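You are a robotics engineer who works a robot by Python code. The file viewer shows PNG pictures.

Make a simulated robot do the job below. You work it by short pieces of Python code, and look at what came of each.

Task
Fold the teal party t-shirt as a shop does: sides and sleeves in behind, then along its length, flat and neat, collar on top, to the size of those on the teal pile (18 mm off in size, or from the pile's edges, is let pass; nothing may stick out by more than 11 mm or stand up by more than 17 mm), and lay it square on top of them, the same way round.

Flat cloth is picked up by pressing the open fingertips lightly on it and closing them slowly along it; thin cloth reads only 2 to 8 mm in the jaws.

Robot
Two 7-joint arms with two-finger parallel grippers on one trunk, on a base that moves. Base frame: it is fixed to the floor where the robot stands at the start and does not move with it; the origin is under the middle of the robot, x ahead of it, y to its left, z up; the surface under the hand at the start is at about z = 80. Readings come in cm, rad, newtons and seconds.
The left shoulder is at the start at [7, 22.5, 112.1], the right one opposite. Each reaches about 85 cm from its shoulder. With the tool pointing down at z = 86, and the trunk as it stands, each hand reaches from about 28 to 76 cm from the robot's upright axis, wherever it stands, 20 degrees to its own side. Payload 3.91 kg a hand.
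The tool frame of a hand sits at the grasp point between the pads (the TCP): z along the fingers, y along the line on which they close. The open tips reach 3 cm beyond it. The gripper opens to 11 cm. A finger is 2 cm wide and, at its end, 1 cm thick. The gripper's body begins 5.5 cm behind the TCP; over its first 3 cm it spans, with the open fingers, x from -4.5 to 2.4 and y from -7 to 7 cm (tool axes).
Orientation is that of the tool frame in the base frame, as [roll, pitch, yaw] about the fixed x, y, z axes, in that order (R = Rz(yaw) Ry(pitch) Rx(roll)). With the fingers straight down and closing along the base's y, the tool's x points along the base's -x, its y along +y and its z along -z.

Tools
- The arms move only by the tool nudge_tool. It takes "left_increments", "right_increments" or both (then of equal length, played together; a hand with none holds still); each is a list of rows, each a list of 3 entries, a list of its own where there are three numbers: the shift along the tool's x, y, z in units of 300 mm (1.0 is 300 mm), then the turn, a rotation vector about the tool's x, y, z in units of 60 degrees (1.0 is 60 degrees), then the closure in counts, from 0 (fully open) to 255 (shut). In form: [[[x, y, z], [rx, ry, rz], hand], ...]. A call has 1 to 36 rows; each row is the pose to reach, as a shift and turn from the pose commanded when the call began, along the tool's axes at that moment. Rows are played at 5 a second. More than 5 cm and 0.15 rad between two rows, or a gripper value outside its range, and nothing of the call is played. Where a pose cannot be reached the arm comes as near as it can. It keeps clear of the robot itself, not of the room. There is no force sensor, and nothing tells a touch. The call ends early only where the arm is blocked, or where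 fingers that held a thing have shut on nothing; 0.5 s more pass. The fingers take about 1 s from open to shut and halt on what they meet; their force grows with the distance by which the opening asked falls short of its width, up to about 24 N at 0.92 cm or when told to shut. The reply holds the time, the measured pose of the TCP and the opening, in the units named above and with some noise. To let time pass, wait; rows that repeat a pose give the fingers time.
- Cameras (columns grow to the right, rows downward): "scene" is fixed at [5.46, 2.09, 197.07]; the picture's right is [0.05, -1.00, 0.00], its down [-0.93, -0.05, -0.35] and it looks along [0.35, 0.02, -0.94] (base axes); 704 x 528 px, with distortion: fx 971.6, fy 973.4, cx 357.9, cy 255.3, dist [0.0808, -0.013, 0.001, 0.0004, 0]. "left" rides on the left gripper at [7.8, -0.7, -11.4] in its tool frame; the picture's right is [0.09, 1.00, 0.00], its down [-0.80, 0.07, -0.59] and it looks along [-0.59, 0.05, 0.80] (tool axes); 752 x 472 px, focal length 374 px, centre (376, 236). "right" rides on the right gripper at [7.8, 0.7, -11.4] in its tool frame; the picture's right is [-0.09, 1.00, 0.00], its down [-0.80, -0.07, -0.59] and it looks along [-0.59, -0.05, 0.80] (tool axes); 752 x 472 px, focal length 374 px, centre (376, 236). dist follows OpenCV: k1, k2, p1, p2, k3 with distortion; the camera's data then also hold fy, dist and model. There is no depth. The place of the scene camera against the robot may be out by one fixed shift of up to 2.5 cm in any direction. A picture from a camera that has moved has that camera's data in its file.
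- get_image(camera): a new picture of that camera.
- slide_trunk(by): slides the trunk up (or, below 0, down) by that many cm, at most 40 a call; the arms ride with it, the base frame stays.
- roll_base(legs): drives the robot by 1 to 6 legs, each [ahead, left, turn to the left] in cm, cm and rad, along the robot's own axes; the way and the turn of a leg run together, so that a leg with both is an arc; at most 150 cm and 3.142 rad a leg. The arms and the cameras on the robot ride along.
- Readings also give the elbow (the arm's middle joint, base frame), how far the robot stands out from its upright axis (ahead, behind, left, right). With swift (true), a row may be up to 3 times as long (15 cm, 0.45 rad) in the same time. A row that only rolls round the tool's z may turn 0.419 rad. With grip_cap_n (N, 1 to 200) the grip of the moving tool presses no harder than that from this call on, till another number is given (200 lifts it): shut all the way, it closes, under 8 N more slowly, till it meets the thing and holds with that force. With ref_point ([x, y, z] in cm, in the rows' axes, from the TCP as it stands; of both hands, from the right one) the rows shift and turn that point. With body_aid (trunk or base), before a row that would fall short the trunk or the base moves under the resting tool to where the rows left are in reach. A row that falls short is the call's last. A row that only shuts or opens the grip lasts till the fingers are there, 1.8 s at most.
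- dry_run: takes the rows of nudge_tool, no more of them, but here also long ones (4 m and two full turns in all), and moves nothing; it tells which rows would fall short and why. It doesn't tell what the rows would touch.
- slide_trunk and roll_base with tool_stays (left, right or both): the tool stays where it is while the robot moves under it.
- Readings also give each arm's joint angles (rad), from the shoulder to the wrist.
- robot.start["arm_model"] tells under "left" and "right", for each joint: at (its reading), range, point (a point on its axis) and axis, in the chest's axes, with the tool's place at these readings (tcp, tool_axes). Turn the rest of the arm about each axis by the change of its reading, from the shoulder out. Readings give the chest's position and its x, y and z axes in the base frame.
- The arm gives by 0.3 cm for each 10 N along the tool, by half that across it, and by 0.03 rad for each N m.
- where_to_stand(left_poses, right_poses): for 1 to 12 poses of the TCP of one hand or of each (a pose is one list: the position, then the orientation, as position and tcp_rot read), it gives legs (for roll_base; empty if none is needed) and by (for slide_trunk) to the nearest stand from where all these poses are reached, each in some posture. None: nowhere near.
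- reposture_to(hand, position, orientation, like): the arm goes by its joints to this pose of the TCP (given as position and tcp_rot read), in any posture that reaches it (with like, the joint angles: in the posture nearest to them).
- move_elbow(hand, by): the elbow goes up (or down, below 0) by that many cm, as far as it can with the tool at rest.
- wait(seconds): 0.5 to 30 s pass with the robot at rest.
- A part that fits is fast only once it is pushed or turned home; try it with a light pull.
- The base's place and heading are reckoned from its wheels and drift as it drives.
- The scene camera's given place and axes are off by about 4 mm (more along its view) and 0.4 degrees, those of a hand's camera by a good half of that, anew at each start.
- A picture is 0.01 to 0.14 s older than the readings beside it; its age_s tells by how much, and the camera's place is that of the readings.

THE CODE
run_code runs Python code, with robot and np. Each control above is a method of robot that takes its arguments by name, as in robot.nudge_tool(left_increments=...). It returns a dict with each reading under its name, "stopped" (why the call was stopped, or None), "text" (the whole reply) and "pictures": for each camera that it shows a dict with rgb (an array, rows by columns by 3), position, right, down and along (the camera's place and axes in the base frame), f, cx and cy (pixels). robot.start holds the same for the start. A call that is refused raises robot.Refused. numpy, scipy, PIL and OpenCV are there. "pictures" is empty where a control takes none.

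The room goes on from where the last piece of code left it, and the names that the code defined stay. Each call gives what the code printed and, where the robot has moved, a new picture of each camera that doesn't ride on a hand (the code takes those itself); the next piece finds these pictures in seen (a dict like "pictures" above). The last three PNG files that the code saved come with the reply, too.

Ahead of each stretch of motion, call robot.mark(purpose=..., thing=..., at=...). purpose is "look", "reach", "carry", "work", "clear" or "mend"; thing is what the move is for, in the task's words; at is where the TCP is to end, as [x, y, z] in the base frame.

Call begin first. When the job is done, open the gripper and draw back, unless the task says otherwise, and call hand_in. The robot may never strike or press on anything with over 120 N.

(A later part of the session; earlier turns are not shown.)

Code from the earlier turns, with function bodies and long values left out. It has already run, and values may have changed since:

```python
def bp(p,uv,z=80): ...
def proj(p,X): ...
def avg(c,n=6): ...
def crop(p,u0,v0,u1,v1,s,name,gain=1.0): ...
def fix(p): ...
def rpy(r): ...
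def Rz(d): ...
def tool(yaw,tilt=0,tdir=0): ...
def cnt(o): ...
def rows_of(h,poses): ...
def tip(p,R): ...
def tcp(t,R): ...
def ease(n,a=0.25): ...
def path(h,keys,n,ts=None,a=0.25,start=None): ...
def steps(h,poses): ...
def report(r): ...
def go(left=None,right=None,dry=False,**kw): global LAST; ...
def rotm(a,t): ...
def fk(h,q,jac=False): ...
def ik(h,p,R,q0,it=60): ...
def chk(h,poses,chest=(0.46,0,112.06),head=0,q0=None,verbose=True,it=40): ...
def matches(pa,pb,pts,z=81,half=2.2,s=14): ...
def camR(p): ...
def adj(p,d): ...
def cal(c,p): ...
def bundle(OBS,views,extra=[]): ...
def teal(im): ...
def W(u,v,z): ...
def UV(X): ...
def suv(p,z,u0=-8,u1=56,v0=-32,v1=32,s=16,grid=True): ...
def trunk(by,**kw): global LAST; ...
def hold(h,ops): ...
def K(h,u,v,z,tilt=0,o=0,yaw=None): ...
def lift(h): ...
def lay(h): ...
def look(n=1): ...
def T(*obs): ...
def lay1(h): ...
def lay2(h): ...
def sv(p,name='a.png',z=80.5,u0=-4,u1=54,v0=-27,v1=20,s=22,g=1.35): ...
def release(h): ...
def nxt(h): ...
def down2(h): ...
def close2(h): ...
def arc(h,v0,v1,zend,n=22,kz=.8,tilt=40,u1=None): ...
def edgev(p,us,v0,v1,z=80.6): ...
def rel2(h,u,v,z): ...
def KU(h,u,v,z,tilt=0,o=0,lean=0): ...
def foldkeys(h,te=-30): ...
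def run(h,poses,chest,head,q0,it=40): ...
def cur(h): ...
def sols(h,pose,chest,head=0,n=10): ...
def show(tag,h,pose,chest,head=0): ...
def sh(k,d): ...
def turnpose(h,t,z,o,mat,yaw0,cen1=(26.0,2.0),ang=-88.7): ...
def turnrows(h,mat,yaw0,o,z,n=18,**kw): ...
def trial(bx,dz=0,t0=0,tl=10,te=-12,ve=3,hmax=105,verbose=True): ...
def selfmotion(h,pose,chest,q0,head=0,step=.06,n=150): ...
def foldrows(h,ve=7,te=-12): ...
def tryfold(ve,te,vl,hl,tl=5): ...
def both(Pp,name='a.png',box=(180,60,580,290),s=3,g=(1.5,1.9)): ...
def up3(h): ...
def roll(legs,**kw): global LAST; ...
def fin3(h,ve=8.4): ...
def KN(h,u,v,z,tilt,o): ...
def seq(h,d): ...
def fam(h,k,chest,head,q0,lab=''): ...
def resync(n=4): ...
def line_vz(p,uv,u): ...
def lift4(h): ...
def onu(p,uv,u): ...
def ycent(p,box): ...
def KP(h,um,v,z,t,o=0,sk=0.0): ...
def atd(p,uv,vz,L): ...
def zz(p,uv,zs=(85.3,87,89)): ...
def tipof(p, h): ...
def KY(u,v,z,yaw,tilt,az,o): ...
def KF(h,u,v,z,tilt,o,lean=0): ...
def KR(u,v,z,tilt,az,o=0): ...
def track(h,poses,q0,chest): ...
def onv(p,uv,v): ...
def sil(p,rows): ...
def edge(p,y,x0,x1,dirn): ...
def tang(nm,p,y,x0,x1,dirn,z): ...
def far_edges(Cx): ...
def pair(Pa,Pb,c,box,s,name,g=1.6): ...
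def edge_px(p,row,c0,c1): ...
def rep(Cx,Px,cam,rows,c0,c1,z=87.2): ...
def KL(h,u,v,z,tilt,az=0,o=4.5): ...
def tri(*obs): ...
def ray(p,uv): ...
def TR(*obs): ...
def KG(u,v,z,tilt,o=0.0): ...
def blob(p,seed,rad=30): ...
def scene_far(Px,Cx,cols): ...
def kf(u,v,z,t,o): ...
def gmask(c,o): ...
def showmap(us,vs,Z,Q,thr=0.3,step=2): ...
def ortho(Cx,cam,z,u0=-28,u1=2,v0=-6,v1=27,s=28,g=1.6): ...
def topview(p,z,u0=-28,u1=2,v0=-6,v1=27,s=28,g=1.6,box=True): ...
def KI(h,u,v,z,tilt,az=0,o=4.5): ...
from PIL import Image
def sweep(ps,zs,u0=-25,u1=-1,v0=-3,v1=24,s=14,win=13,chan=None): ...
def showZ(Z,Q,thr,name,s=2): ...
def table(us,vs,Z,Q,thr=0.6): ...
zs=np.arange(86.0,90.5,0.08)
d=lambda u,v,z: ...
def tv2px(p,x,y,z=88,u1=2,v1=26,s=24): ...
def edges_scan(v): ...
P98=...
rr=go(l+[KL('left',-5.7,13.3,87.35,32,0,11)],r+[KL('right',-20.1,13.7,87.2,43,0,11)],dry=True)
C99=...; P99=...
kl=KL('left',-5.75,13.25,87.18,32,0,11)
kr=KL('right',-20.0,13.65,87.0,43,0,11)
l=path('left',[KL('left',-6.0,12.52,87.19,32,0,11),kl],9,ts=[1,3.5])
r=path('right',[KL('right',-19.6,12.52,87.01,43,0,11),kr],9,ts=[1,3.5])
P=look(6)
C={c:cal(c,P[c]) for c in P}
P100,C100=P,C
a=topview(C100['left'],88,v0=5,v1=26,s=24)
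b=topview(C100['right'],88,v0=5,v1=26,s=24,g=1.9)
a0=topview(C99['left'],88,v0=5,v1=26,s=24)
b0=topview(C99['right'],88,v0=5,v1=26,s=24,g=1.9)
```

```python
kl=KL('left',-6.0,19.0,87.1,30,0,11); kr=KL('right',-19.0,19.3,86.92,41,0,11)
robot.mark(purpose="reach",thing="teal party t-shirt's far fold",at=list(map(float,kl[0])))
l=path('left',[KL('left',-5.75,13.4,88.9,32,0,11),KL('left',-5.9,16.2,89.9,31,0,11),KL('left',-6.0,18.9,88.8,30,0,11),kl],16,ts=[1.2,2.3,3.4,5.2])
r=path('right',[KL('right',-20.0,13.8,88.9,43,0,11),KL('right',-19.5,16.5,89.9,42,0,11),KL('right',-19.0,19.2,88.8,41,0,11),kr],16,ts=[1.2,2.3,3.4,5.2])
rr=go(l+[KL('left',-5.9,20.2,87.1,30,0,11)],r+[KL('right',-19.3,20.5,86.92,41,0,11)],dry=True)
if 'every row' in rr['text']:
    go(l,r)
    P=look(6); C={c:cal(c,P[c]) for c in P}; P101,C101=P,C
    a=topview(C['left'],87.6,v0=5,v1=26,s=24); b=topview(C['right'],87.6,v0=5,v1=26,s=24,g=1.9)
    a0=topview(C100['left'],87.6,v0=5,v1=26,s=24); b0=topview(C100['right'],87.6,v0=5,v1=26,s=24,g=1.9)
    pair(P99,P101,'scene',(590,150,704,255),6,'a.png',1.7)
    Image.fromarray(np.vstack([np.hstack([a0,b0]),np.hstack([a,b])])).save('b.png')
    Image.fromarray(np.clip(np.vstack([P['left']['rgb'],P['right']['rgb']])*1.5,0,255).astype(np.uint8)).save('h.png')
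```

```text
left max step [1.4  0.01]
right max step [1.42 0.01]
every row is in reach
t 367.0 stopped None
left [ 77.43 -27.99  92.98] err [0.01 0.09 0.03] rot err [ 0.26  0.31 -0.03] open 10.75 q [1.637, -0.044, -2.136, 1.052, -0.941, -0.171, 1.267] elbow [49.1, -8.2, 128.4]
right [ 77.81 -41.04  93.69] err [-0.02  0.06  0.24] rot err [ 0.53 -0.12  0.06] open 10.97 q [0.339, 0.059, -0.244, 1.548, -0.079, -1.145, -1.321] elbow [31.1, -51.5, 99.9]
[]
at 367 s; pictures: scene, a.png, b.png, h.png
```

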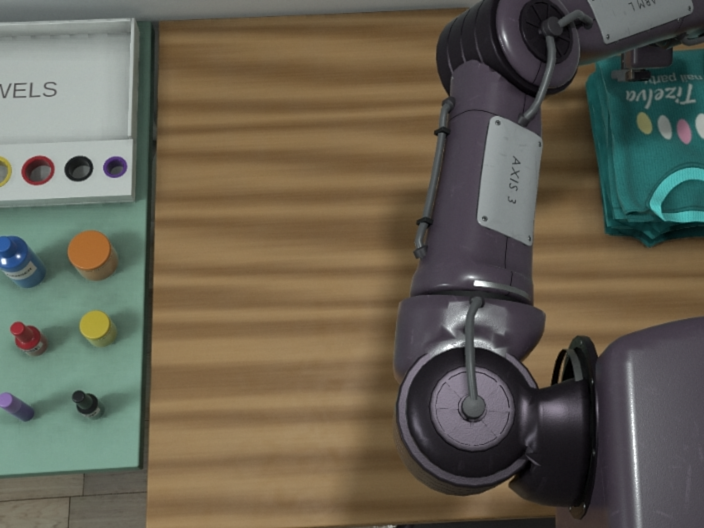

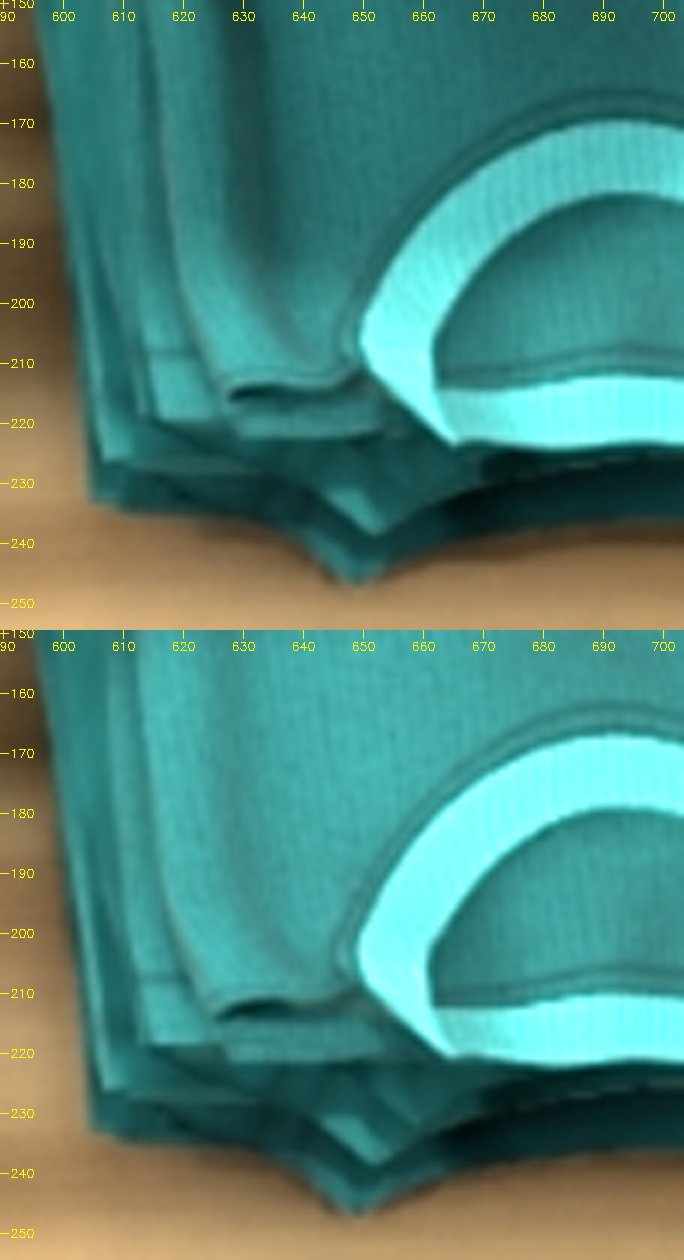

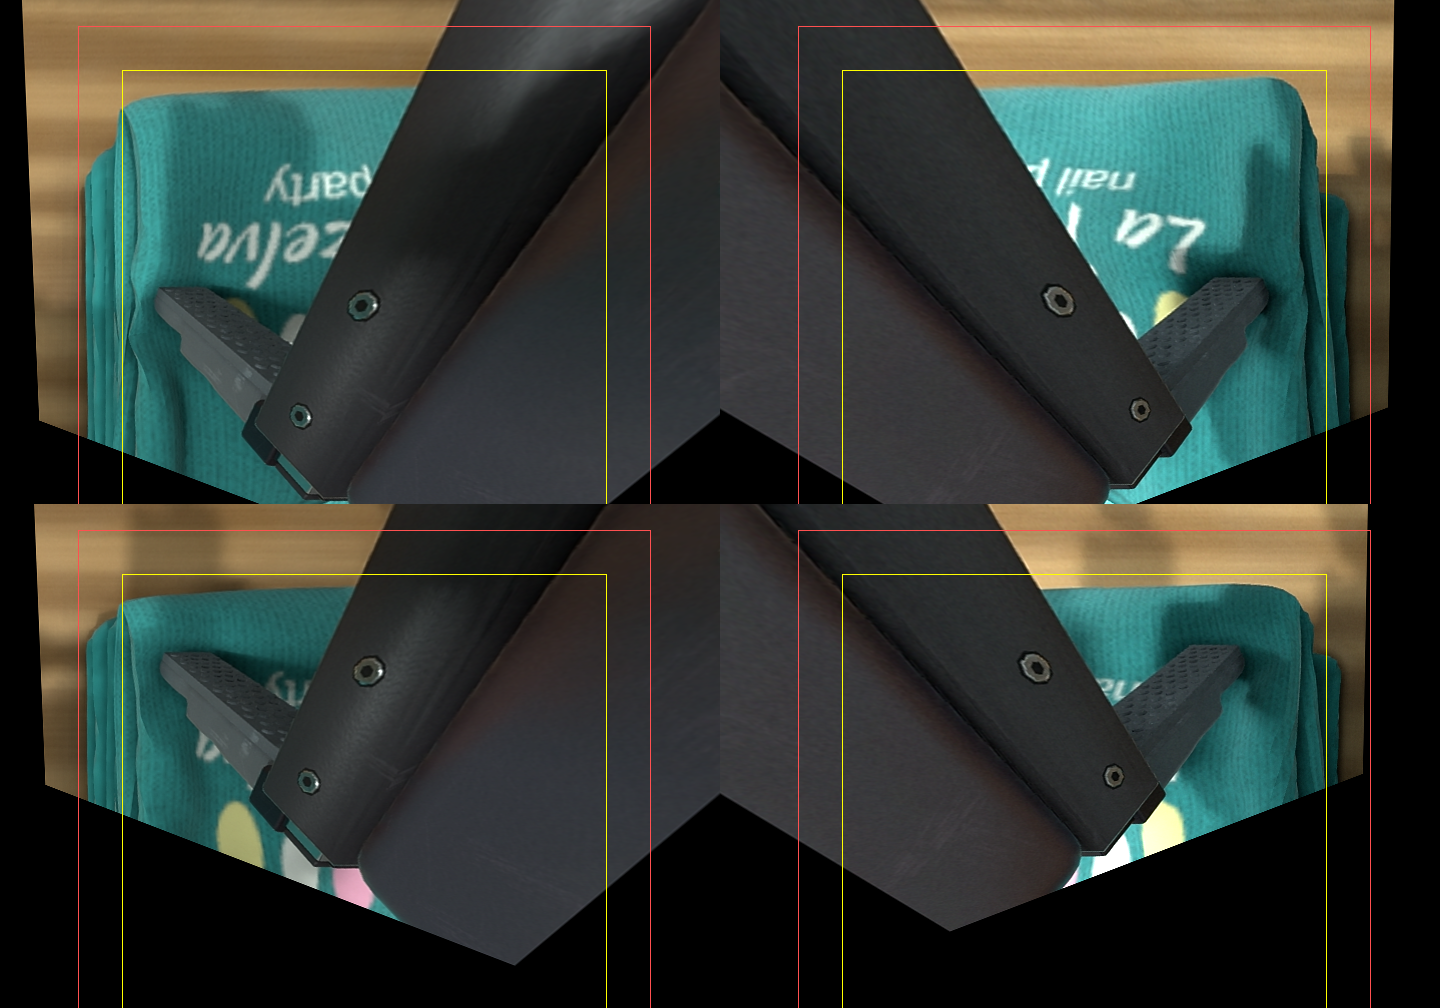

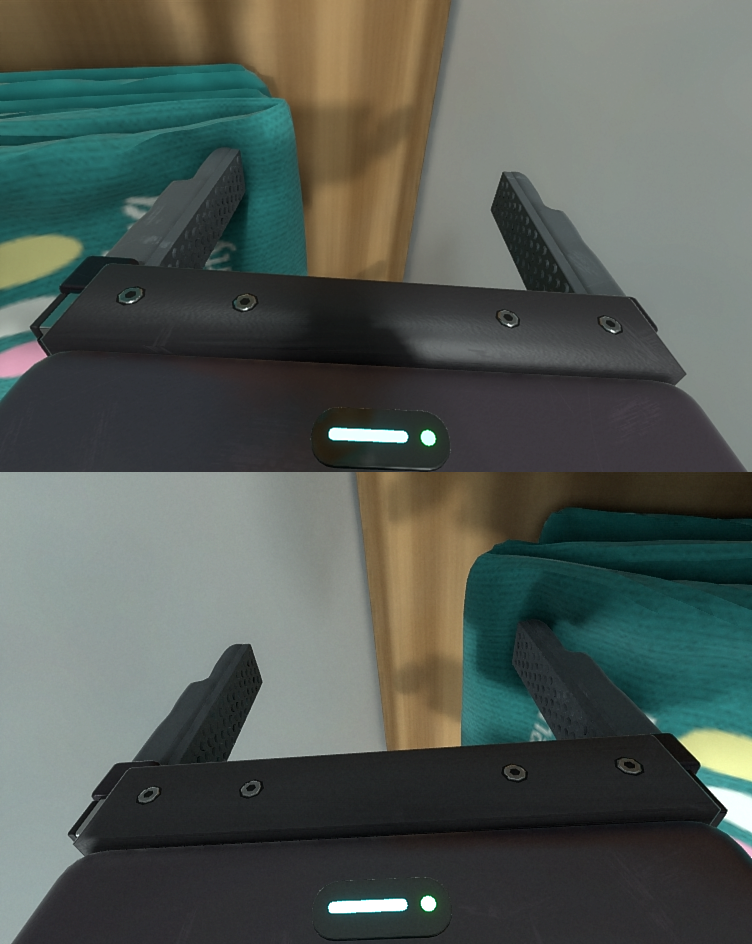

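```python
kl=KL('left',-5.9,20.0,86.98,30,0,11); kr=KL('right',-19.3,20.3,86.8,41,0,11)
robot.mark(purpose="work",thing="teal party t-shirt's far fold",at=list(map(float,kl[0])))
l=path('left',[KL('left',-6.0,19.02,86.99,30,0,11),kl],9,ts=[1,3.5])
r=path('right',[KL('right',-19.0,19.32,86.81,41,0,11),kr],9,ts=[1,3.5])
go(l,r)
P=look(6); C={c:cal(c,P[c]) for c in P}; P102,C102=P,C
a=topview(C['left'],87.6,v0=5,v1=26,s=24); b=topview(C['right'],87.6,v0=5,v1=26,s=24,g=1.9)
a0=topview(C101['left'],87.6,v0=5,v1=26,s=24); b0=topview(C101['right'],87.6,v0=5,v1=26,s=24,g=1.9)
pair(P101,P102,'scene',(590,150,704,255),6,'a.png',1.7)
Image.fromarray(np.vstack([np.hstack([a0,b0]),np.hstack([a,b])])).save('b.png')
Image.fromarray(np.clip(np.vstack([P['left']['rgb'],P['right']['rgb']])*1.5,0,255).astype(np.uint8)).save('h.png')
```

```text
t 369.2 stopped None
left [ 78.3  -27.77  92.84] err [-0.11  0.11  0.01] rot err [ 0.23  0.54 -0.03] open 10.78 q [1.623, -0.058, -2.14, 0.995, -0.932, -0.145, 1.234] elbow [49.1, -8.6, 128.0]
right [ 78.76 -41.21  93.56] err [-0.1   0.09  0.23] rot err [0.51 0.05 0.06] open 10.97 q [0.368, 0.052, -0.232, 1.501, -0.089, -1.134, -1.323] elbow [31.9, -51.3, 100.3]
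[]
at 369 s; pictures: scene, a.png, b.png, h.png
```

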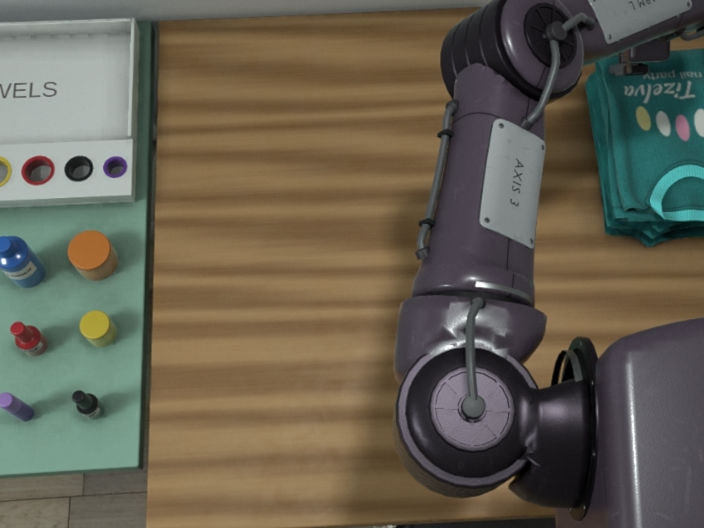

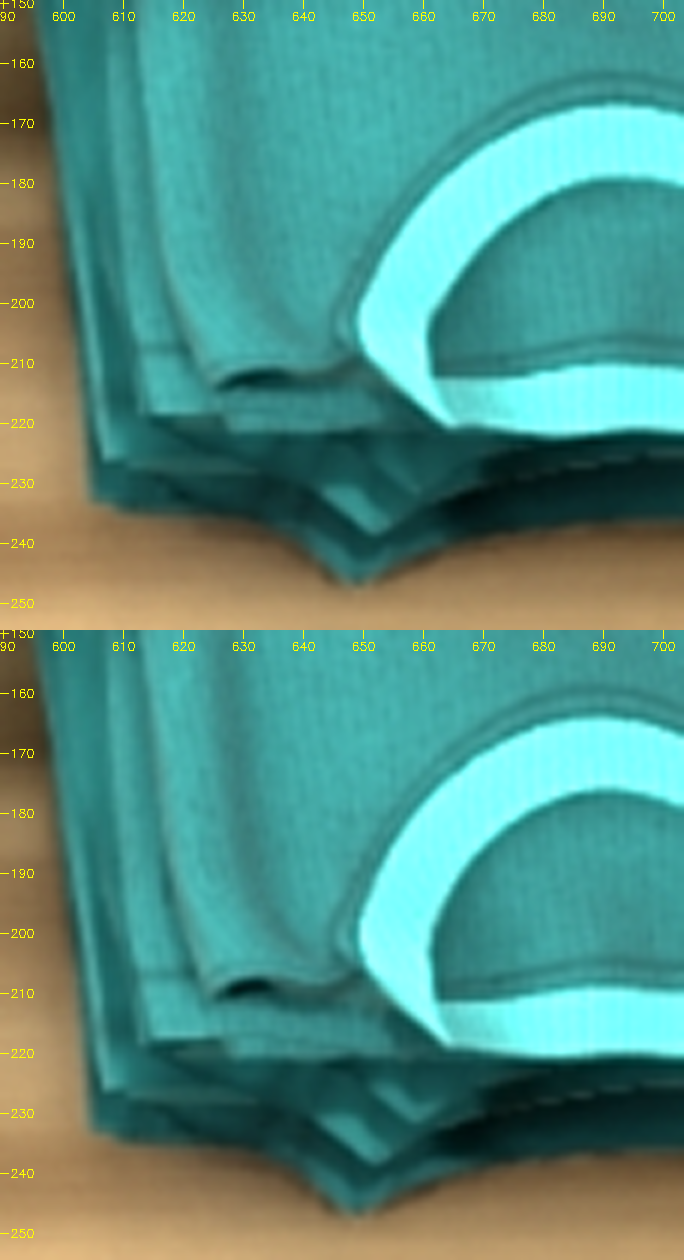

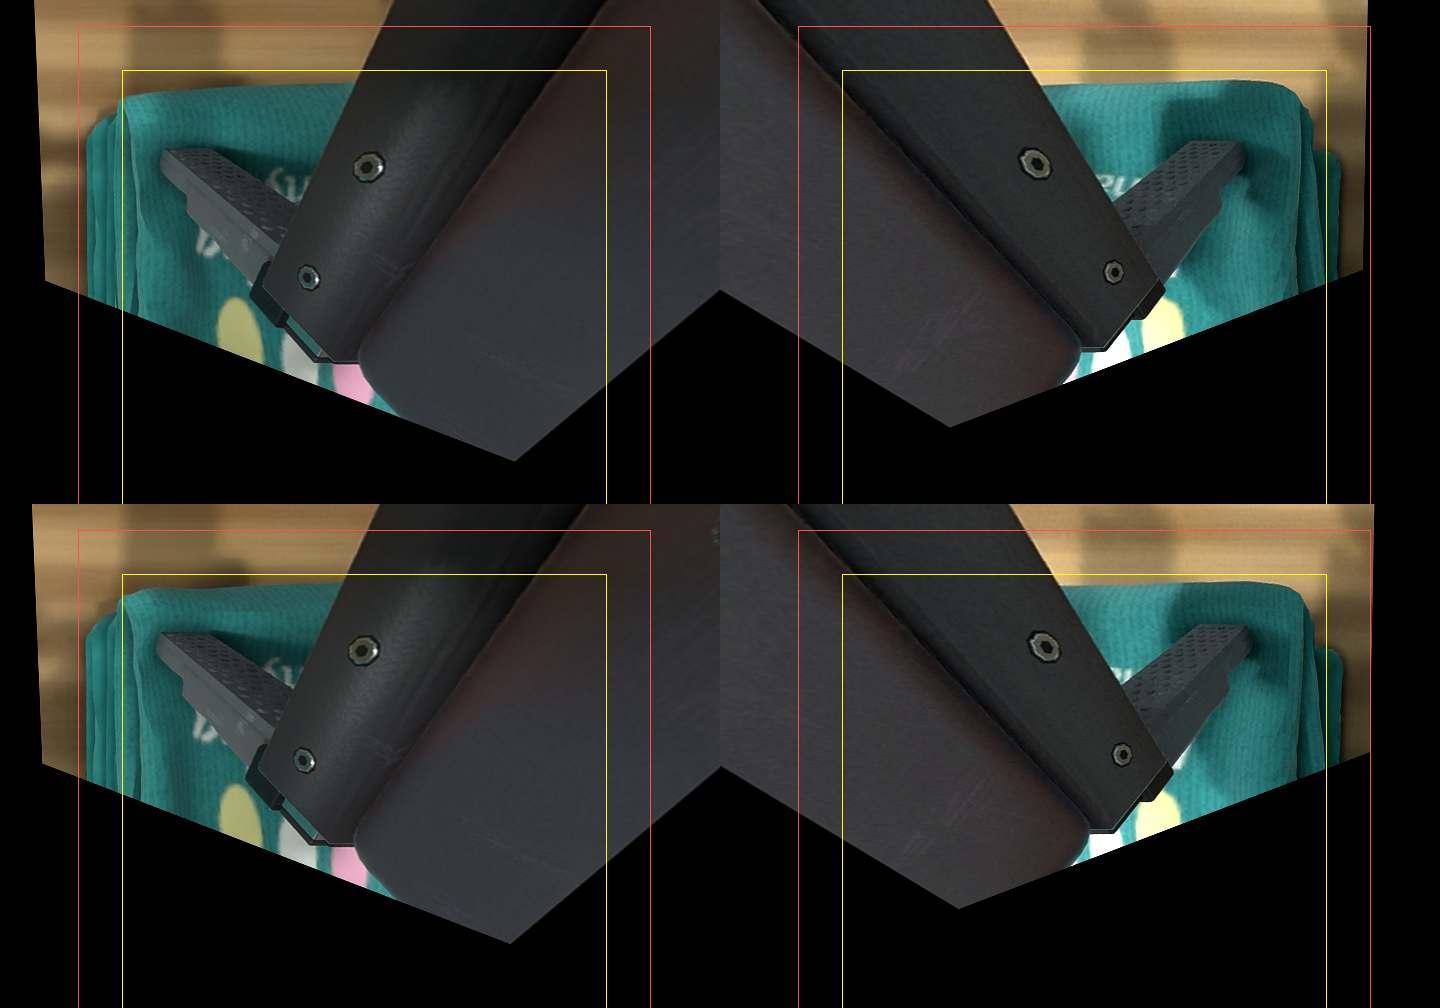

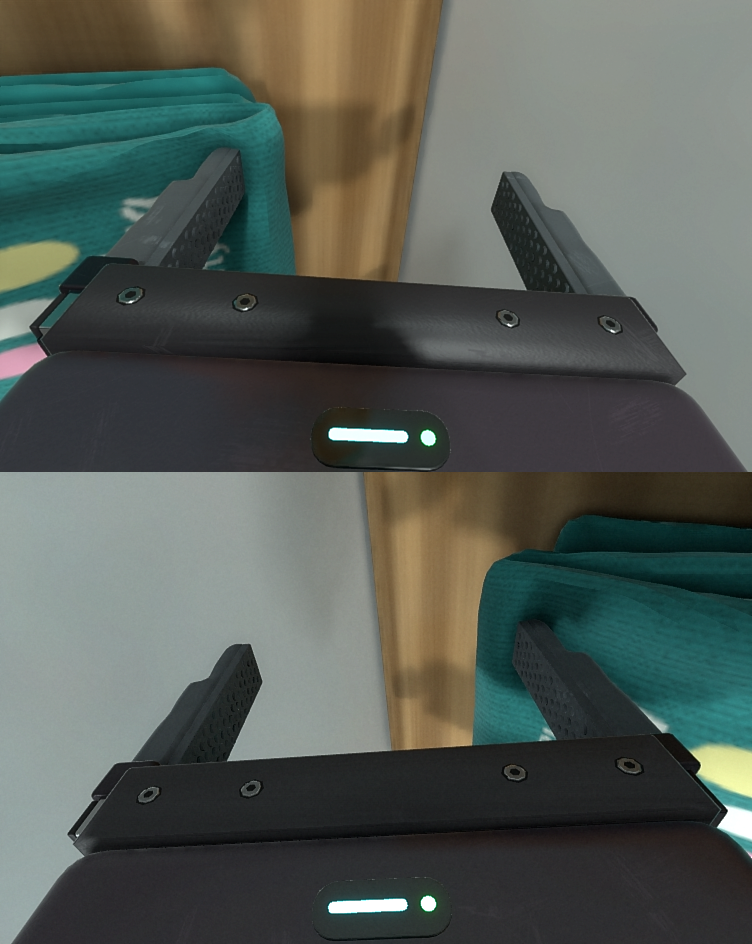

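```python
kl=K('left',-4.2,6.0,94.6,31,11); kr=K('right',-21.6,6.5,95.0,43,11)
robot.mark(purpose="clear",thing="teal party t-shirt",at=list(map(float,kl[0])))
l=path('left',[KL('left',-5.9,20.0,88.5,30,0,11),KL('left',-5.8,18.3,90.6,30,0,11),kl],17,ts=[1.3,2.4,6])
r=path('right',[KL('right',-19.3,20.3,88.5,41,0,11),KL('right',-19.5,18.6,90.4,41,0,11),kr],17,ts=[1.3,2.4,6])
rr=go(l,r,dry=True)
if 'every row' in rr['text']:
    go(l,r)
    P=look(8); C={c:cal(c,P[c]) for c in P}; P103,C103=P,C
    pair(P98,P103,'right',(540,50,700,240),4,'a.png',1.8)
    a=topview(C['left'],88,v0=-6,v1=26,s=24); b=topview(C['right'],88,v0=-6,v1=26,s=24,g=1.9)
    Image.fromarray(np.hstack([a,b])).save('b.png')
    Image.fromarray(np.clip(np.vstack([P['left']['rgb'],P['right']['rgb']])*1.5,0,255).astype(np.uint8)).save('h.png')
```

```text
left max step [2.67 0.  ]
right max step [2.53 0.  ]
every row is in reach
t 373.2 stopped None
left [ 58.65 -28.04  97.21] err [-0.01  0.11  0.04] rot err [ 0.23  0.05 -0.04] open 10.78 q [1.806, 0.086, -2.018, 1.859, -1.251, -0.414, 1.866] elbow [48.6, -4.4, 133.7]
right [ 60.36 -45.46  97.36] err [-0.03  0.    0.17] rot err [0.5  0.16 0.06] open 10.99 q [-0.23, 0.112, -0.101, 2.255, -0.168, -1.257, -1.33] elbow [14.4, -53.4, 98.0]
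[]
at 373 s; pictures: scene, a.png, b.png, h.png
```

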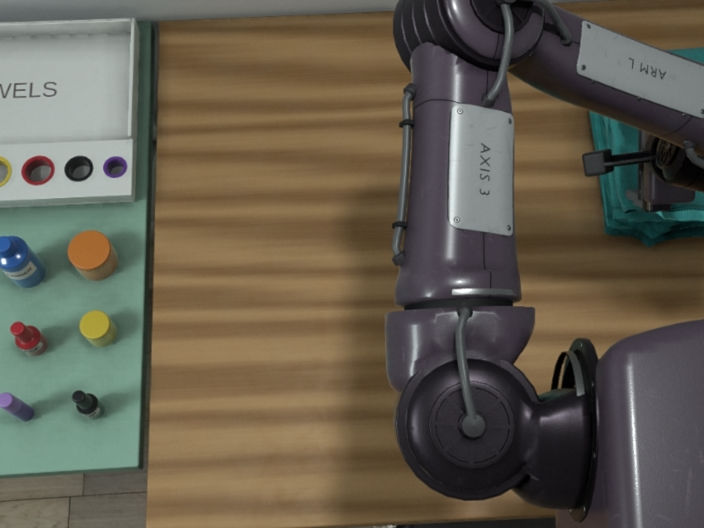

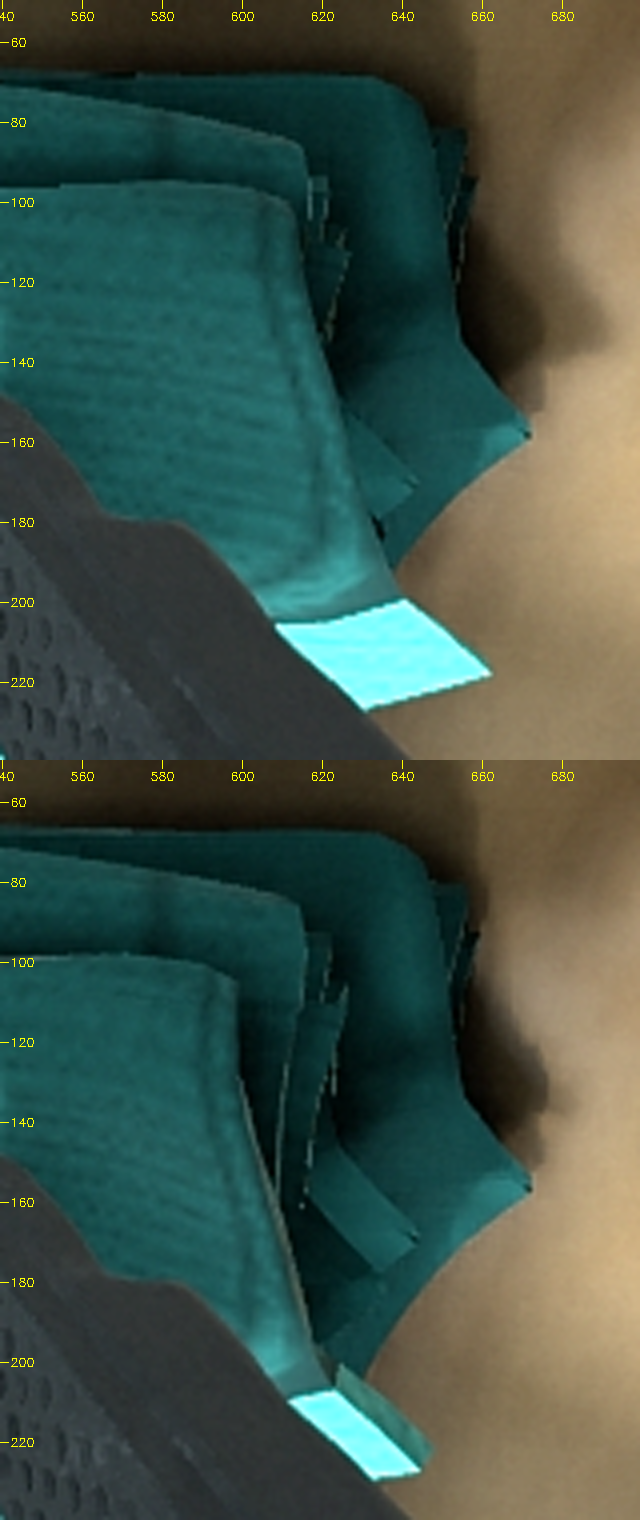

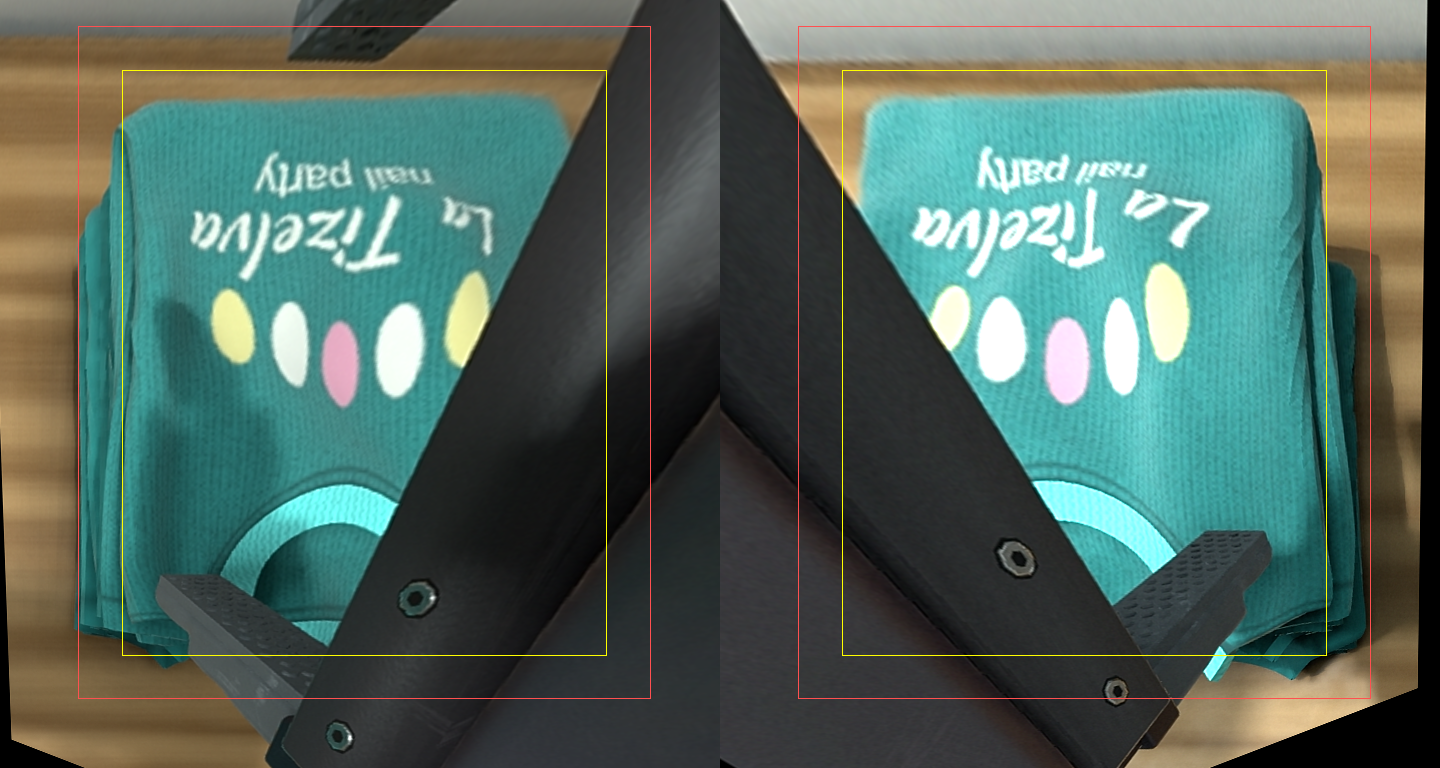

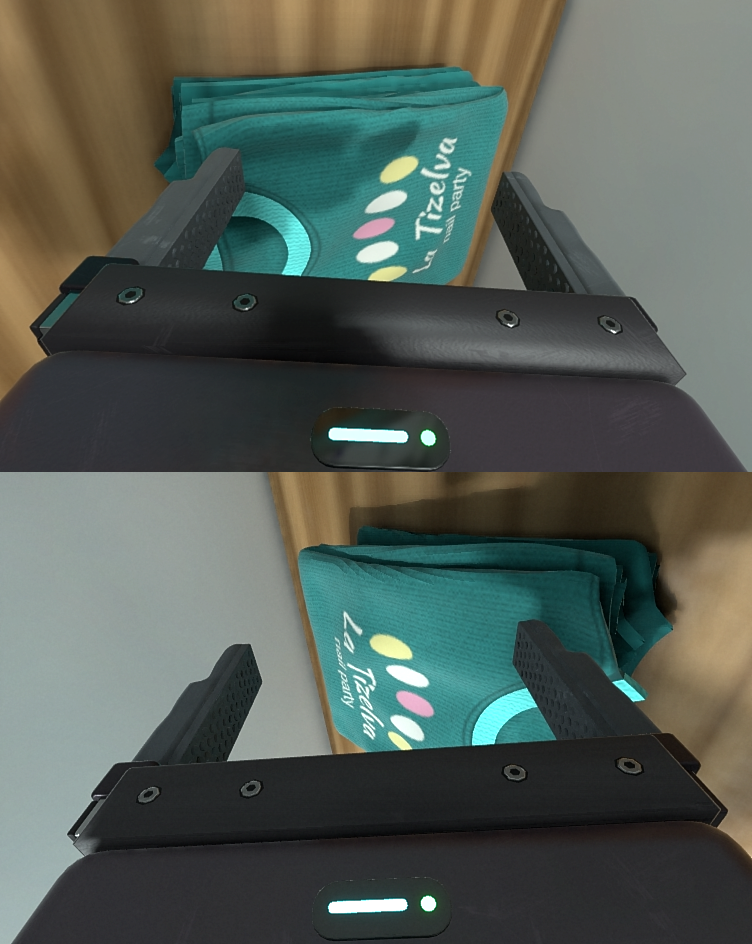

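```python
kl=K('left',-3.6,1.0,95.5,30,11); kr=K('right',-22.0,2.2,95.8,42,11)
robot.mark(purpose="clear",thing="teal party t-shirt",at=list(map(float,kl[0])))
l=path('left',[kl],6); r=path('right',[kr],6)
rr=go(l,r,dry=True)
if 'every row' in rr['text']:
    go(l,r)
    P=look(8); C={c:cal(c,P[c]) for c in P}; P104,C104=P,C
    out=[]
    for c in ('left','right'):
        us,vs,sc=sweep([C103[c],C104[c]],zs,win=17)
        Z=zs[sc.argmax(0)]; Q=sc.max(0); table(us,vs,Z,Q,0.55)
        showZ(Z,Q,0.5,'/tmp/z.png',2); out.append(np.array(Image.open('/tmp/z.png')))
    Image.fromarray(np.hstack(out)).save('a.png')
    a=topview(C['left'],88,v0=-6,v1=26,s=24); b=topview(C['right'],88,v0=-6,v1=26,s=24,g=1.9)
    Image.fromarray(np.hstack([a,b])).save('b.png')
    Image.fromarray(np.clip(np.vstack([P['left']['rgb'],P['right']['rgb']])*1.5,0,255).astype(np.uint8)).save('h.png')
```

```text
left max step [1.07 0.  ]
right max step [0.92 0.  ]
every row is in reach
t 374.6 stopped None
left [ 53.66 -27.96  98.19] err [-0.01  0.09  0.09] rot err [ 0.22  0.14 -0.03] open 10.78 q [1.929, 0.012, -2.051, 2.019, -1.246, -0.333, 2.079] elbow [47.6, -6.5, 137.0]
right [ 56.13 -46.36  98.13] err [-0.06 -0.07  0.1 ] rot err [ 0.56 -0.38  0.17] open 10.99 q [-0.377, 0.072, -0.045, 2.393, -0.213, -1.264, -1.351] elbow [10.1, -52.3, 98.9]
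[]
      -3   -4   -5   -6   -7   -8   -9  -10  -11  -12  -13  -14  -15  -16  -17  -18  -19  -20  -21  -22  -23
 22 87.1 87.3 86.0   .    .    .    .    .    .    .    .    .    .    .    .    .    .    .    .    .    . 
 21 87.5 87.6 86.4 87.8 87.7   .  86.9   .    .    .    .    .    .    .    .    .    .    .    .    .    . 
 20 87.8 87.8 88.2 88.2 88.2 88.0 87.6 87.1 87.8   .    .    .    .    .    .    .    .    .    .    .    . 
 19 88.4 88.2 88.0 88.0 88.1 87.9 87.8 87.6 88.2 88.0 88.6   .  86.5 88.1 88.1   .  87.8   .  86.0   .    . 
 18 86.2 88.4 88.1 88.1 88.0 87.9 87.9 87.9 87.9 87.8 87.6 87.2 87.2 87.1 88.6 88.3 88.0 86.5 86.2   .    . 
 17 86.4 88.6 88.2 88.1 87.8 87.8 87.3 87.9 88.2 88.0 87.8 87.8 87.8 88.7 88.6 88.5 87.6 87.0   .    .    . 
 16 87.1 88.8 88.2 87.9 87.8 87.6 87.4 87.8 88.1 88.1 88.0 88.1 88.2 88.8 88.6 88.2 87.8   .    .    .    . 
 15 87.7 86.0 88.3 88.0 87.8 87.8 87.7 87.9 88.2 88.1 88.1 88.2 88.2 88.9 88.6 88.4   .  86.0   .    .    . 
 14 89.7 86.7 86.2 88.4 87.9 88.0 87.9 88.2 88.3 88.2 88.1 88.2 88.2 88.4 87.9 86.8 86.0 86.7 86.3   .    . 
 13 87.0 87.5 86.4 88.5 88.2 88.2 88.2 88.3 88.4 87.9 86.0 87.7 86.8 86.0 87.6 86.0   .    .    .    .    . 
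 12 87.7 87.9 86.0 88.6 88.5 88.6 88.2 88.5 87.6 87.1 86.8 87.5 87.4 87.0 86.8 86.1   .    .    .    .    . 
 11 88.8 86.0 86.0 88.8 88.7 88.5 88.6 88.4 88.0 87.8 87.5 86.9 87.8 87.4 86.9   .    .    .    .    .    . 
 10 87.0 86.6 88.7 89.0 88.7 88.6 88.9 88.6 88.2 88.1 87.7 88.1 87.8 87.4   .    .    .    .    .    .    . 
  9 86.0 86.5 86.0 88.7 89.0 89.4 88.9 88.6 88.4 88.1 87.8 88.0 87.8   .    .    .    .    .    .    .    . 
  8 86.0 86.0 86.1 88.3 88.6 88.6 89.0 89.0 88.6 88.2 88.0 87.8   .    .    .    .    .    .    .    .    . 
  7 86.0 86.0 88.3 88.1 88.6 88.6   .  88.6 88.4 88.3 88.2   .    .    .    .    .    .    .    .    .    . 
  6 86.0 86.0 88.4   .  88.3 88.2 88.2 88.3 88.3 88.3 88.3 88.0   .    .    .    .    .    .    .    .    . 
  5 86.0 86.0 88.4 87.9 88.2 87.9 88.0 88.2 88.2 88.2 88.2   .    .    .    .    .    .    .    .    .    . 
  4 86.1 86.1   .  88.0 87.9 87.8 87.8 87.8 87.9 88.0 87.8   .    .    .    .    .    .    .    .    .    . 
  3 88.5 87.3   .  88.2 87.9 87.8 87.8 87.7 87.7 88.0   .    .    .    .    .    .    .    .    .    .    . 
  2 88.9 87.4   .    .  88.3 88.2 87.9 87.7   .    .    .    .    .    .    .    .    .    .    .    .    . 
  1 89.0 88.4   .    .    .    .  88.7   .  87.4 87.3   .    .    .    .    .    .    .    .    .    .    . 
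  0 86.6 86.2   .    .    .    .    .    .    .    .    .    .    .    .    .    .    .    .    .    .    . 
 -1   .    .    .    .    .    .    .    .    .    .    .    .    .    .    .    .    .    .    .    .    . 
 -2   .    .    .    .    .    .    .    .    .    .    .    .    .    .    .    .    .    .    .    .    . 
      -3   -4   -5   -6   -7   -8   -9  -10  -11  -12  -13  -14  -15  -16  -17  -18  -19  -20  -21  -22  -23
 22 86.9 87.3 87.4 86.1 87.5 87.4 87.4 87.4 87.5 87.4 87.5 87.5 87.6 87.7 87.7 87.8 87.8 87.7 86.0 86.0 86.8
 21 87.1 87.5 87.8 86.4 87.0 87.6 87.8 87.8 87.8 87.8 87.8 87.8 87.8 87.9 87.9 88.0 88.0 87.8 86.6 87.0 87.2
 20   .  87.8 88.2 88.2 87.2 87.9 88.2 88.2 88.2 88.2 88.2 88.2 88.2 88.1 88.2 88.2 88.2 88.2 87.0 87.5 87.8
 19   .  86.7 88.5 87.6 87.5 88.0 88.2 88.2 88.2 88.2 88.2 88.3 88.3 88.3 88.3 88.2 88.1 88.2 88.2 88.2 88.5
 18   .  86.8 87.5 87.9 87.9 87.9 88.0 88.1 88.2 88.2 88.3 88.4 88.5 88.6 88.6 88.2 88.2 88.2 88.3 88.8 87.4
 17   .    .  87.4 87.9 87.9 87.8 87.9 88.0 88.1 88.2 88.2 88.5 88.7 88.8 88.7 88.3 88.2 88.4 88.5 88.1 88.0
 16   .    .    .  87.8 87.9 87.8 87.9 88.0 88.1 88.1 88.2 88.4 88.9 89.0 88.8 88.5 88.4 88.6 88.6 86.0 86.0
 15   .    .  86.0 86.0 87.8 87.9 87.9 88.0 88.1 88.1 88.1 88.2 88.5 89.0 88.8 88.7 88.6 88.6 88.6 86.2 86.1
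 14   .    .    .  86.0 86.8 87.9 88.1 88.2 88.2 88.1 88.1 88.2 88.3 88.8 88.9 88.8 88.6 88.6 88.7 88.3 87.0
 13   .    .    .    .  86.6 87.5 88.2 88.3 88.3 88.0 87.9 88.2 88.3 88.5 88.8 88.7 88.6 88.6 88.8 88.7 87.4
 12   .    .    .    .    .  87.4 88.0 88.2 88.2 88.0 87.9 88.0 88.3 88.5 88.6 88.6 88.6 88.6 88.8 88.3 87.5
 11   .    .    .    .    .    .  88.0 88.3 88.2 88.1 88.0 88.0 88.2 88.6 88.6 88.6 88.6 88.6 88.9 87.8 88.0
 10   .    .    .    .    .    .    .  88.3 88.3 88.2 87.9 87.9 87.9 88.3 88.6 88.6 88.6 88.6 88.9 88.2 88.2
  9   .    .    .    .    .    .    .    .  87.9 88.1 88.0 87.9 87.9 88.2 88.6 88.6 88.6 88.6 88.8 88.7 88.4
  8   .    .    .    .    .    .    .    .    .  88.2 88.2 88.0 88.0 88.3 88.6 88.7 88.6 88.6 88.8 88.8 88.8
  7   .    .    .    .    .    .    .    .    .  88.2 88.3 88.2 88.1 88.4 88.7 88.7 88.6 88.6 88.7 88.8 88.2
  6   .    .    .    .    .    .    .    .    .  88.2 88.3 88.2 88.1 88.2 88.6 88.7 88.6 88.6 88.7 88.8 88.7
  5   .    .    .    .    .    .    .    .    .    .  88.0 88.1 88.1 88.1 88.3 88.7 88.8 88.7 88.7 86.0 89.4
  4   .    .    .    .    .    .    .    .    .    .  87.8 87.9 88.0 88.2 88.3   .    .    .    .  86.3 87.6
  3   .    .    .    .    .    .    .    .    .    .    .  87.7 88.0 88.3 88.6   .    .    .    .  86.7 87.8
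  2   .    .    .    .    .    .    .    .    .    .    .    .    .    .    .    .    .    .    .  88.3 88.5
  1   .    .    .    .    .    .    .    .    .    .    .    .    .    .    .    .    .    .  88.5 88.6 88.6
  0   .    .    .    .    .    .    .    .    .    .    .    .    .    .    .    .    .    .  88.6 88.4 88.7
 -1   .    .    .    .    .    .    .    .    .    .    .    .    .    .    .    .    .    .    .    .    . 
 -2   .    .    .    .    .    .    .    .    .    .    .    .    .    .    .    .    .    .    .    .    .
at 375 s; pictures: scene, a.png, b.png, h.png
```

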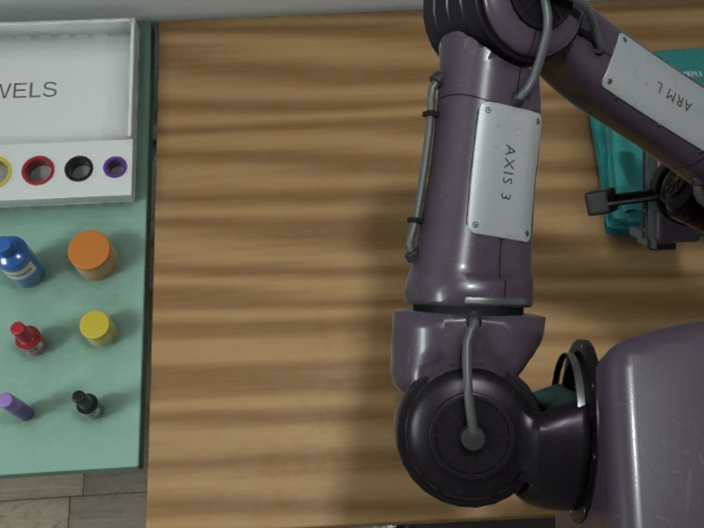

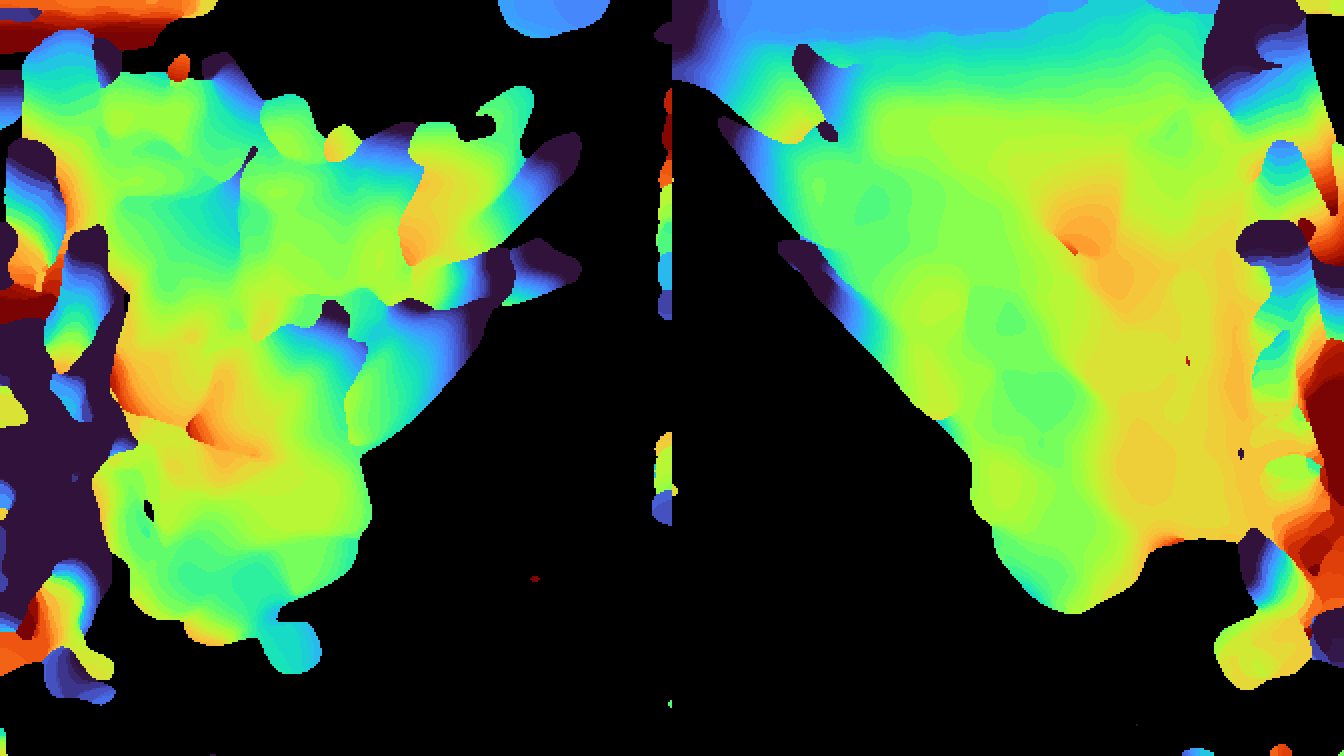

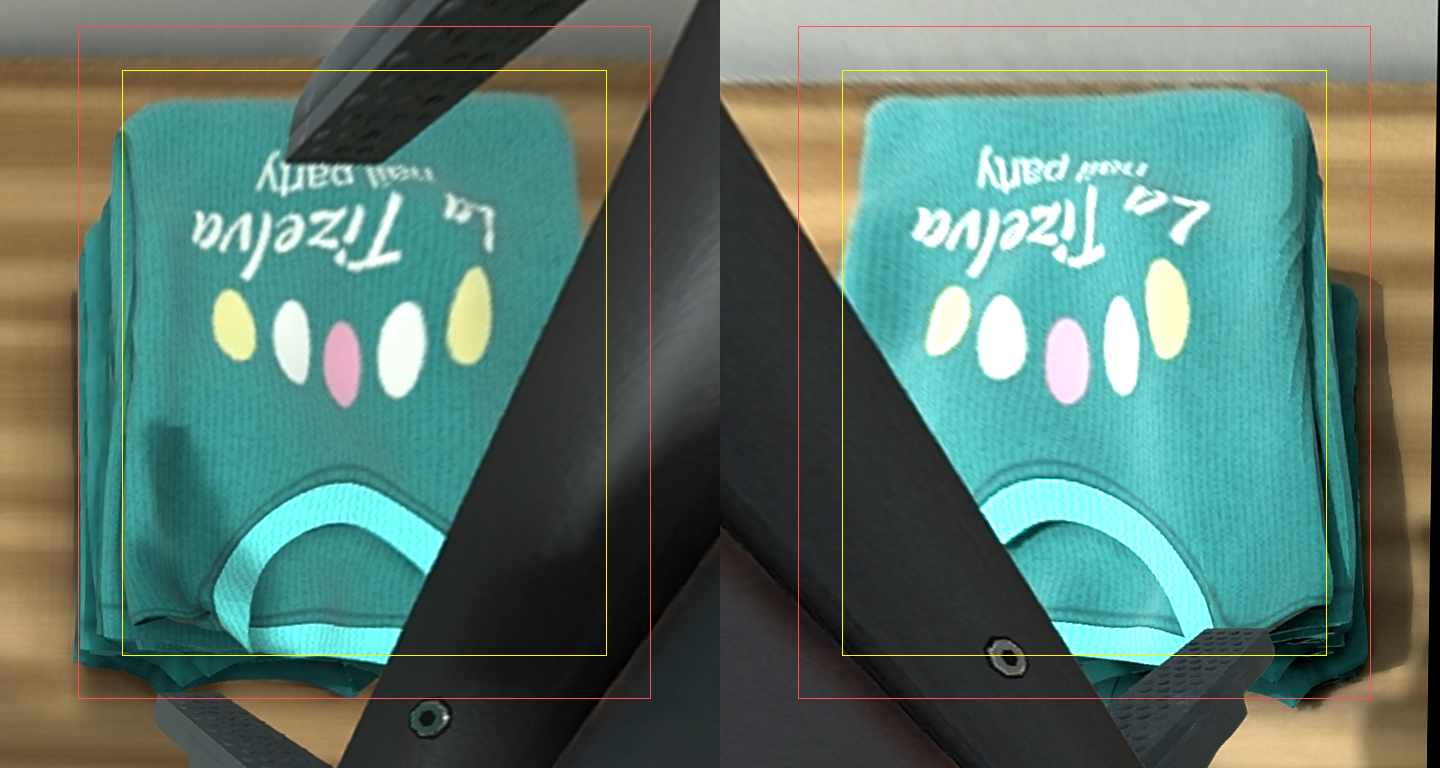

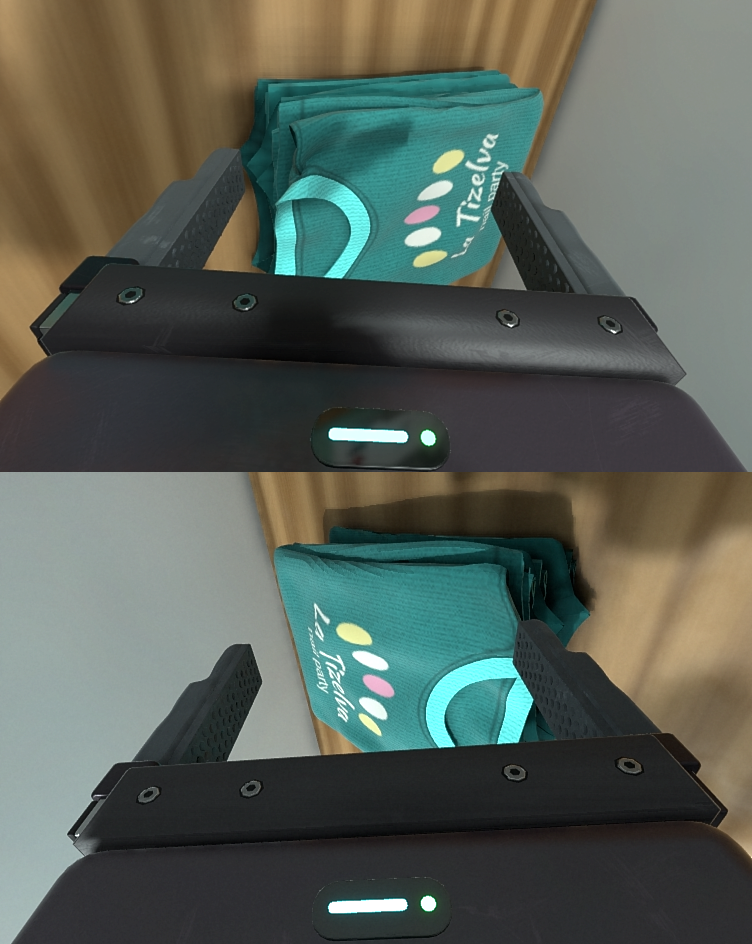

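```python
kl=K('left',-1.0,-3.5,98,28,11); kr=K('right',-22.5,-4.0,97.5,42,11)
robot.mark(purpose="clear",thing="teal party t-shirt",at=list(map(float,kl[0])))
l=path('left',[kl],6); r=path('right',[kr],6)
rr=go(l,r,dry=True)
if 'every row' in rr['text']:
    go(l,r)
    P=look(8); C={c:cal(c,P[c]) for c in P}; P105,C105=P,C
    a=topview(C['left'],88,v0=-6,v1=26,s=24); b=topview(C['right'],88,v0=-6,v1=26,s=24,g=1.9)
    Image.fromarray(np.hstack([a,b])).save('b.png')
    crop(P['right'],380,60,540,280,5,'a.png',1.8)
    crop(P103['right'],590,170,670,250,9,'c.png',1.8)
```

```text
left max step [1.21 0.01]
right max step [1.36 0.  ]
right hand would fall short: row 5, 6 (row 5: joint 4 at its end (1 is at the shoulder); short by 0.7 cm and 0.0 rad; the last pose is in reach with the trunk moved by 5.0 cm; with body_aid the robot looks for a place from which the rows are in reach)
at 375 s; pictures: scene
```

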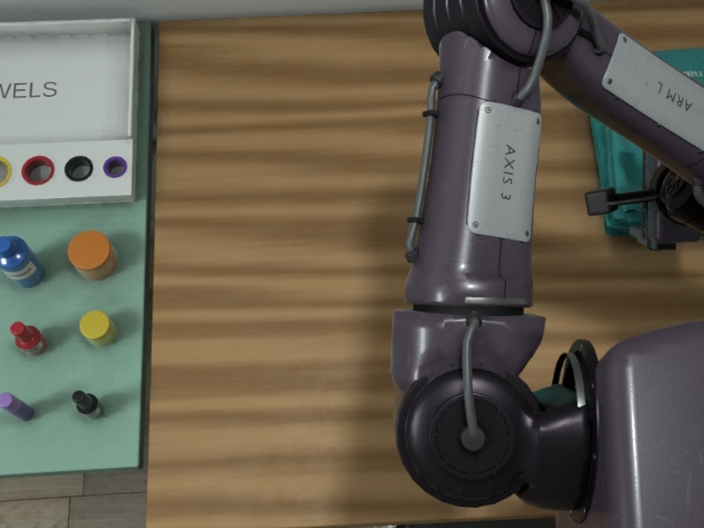

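```python
kl=K('left',-1.0,-3.0,97.5,28,11); kr=K('right',-22.8,-2.2,95.8,43,11)
l=path('left',[kl],6); r=path('right',[kr],6)
rr=go(l,r,dry=True)
if 'every row' in rr['text']:
    robot.mark(purpose="clear",thing="teal party t-shirt",at=list(map(float,kl[0])))
    go(l,r)
    P=look(8); C={c:cal(c,P[c]) for c in P}; P105,C105=P,C
    a=topview(C['left'],88,v0=-6,v1=26,s=24); b=topview(C['right'],88,v0=-6,v1=26,s=24,g=1.9)
    Image.fromarray(np.hstack([a,b])).save('b.png')
    crop(P['right'],380,60,540,280,5,'a.png',1.8)
    crop(P103['right'],590,170,670,250,9,'c.png',1.8)
```

```text
left max step [1.08 0.01]
right max step [0.95 0.  ]
every row is in reach
t 376.6 stopped None
left [ 49.54 -25.76 100.23] err [0.02 0.09 0.08] rot err [ 0.3  -0.08 -0.04] open 10.78 q [2.035, 0.04, -2.026, 2.204, -1.251, -0.258, 2.211] elbow [46.4, -5.7, 140.1]
right [ 51.89 -47.46  98.11] err [0.03 0.06 0.12] rot err [-0.02  0.22  0.06] open 10.99 q [-0.574, 0.049, 0.002, 2.513, -0.213, -1.18, -1.398] elbow [4.7, -51.7, 101.2]
[]
at 377 s; pictures: scene, b.png, a.png, c.png
```

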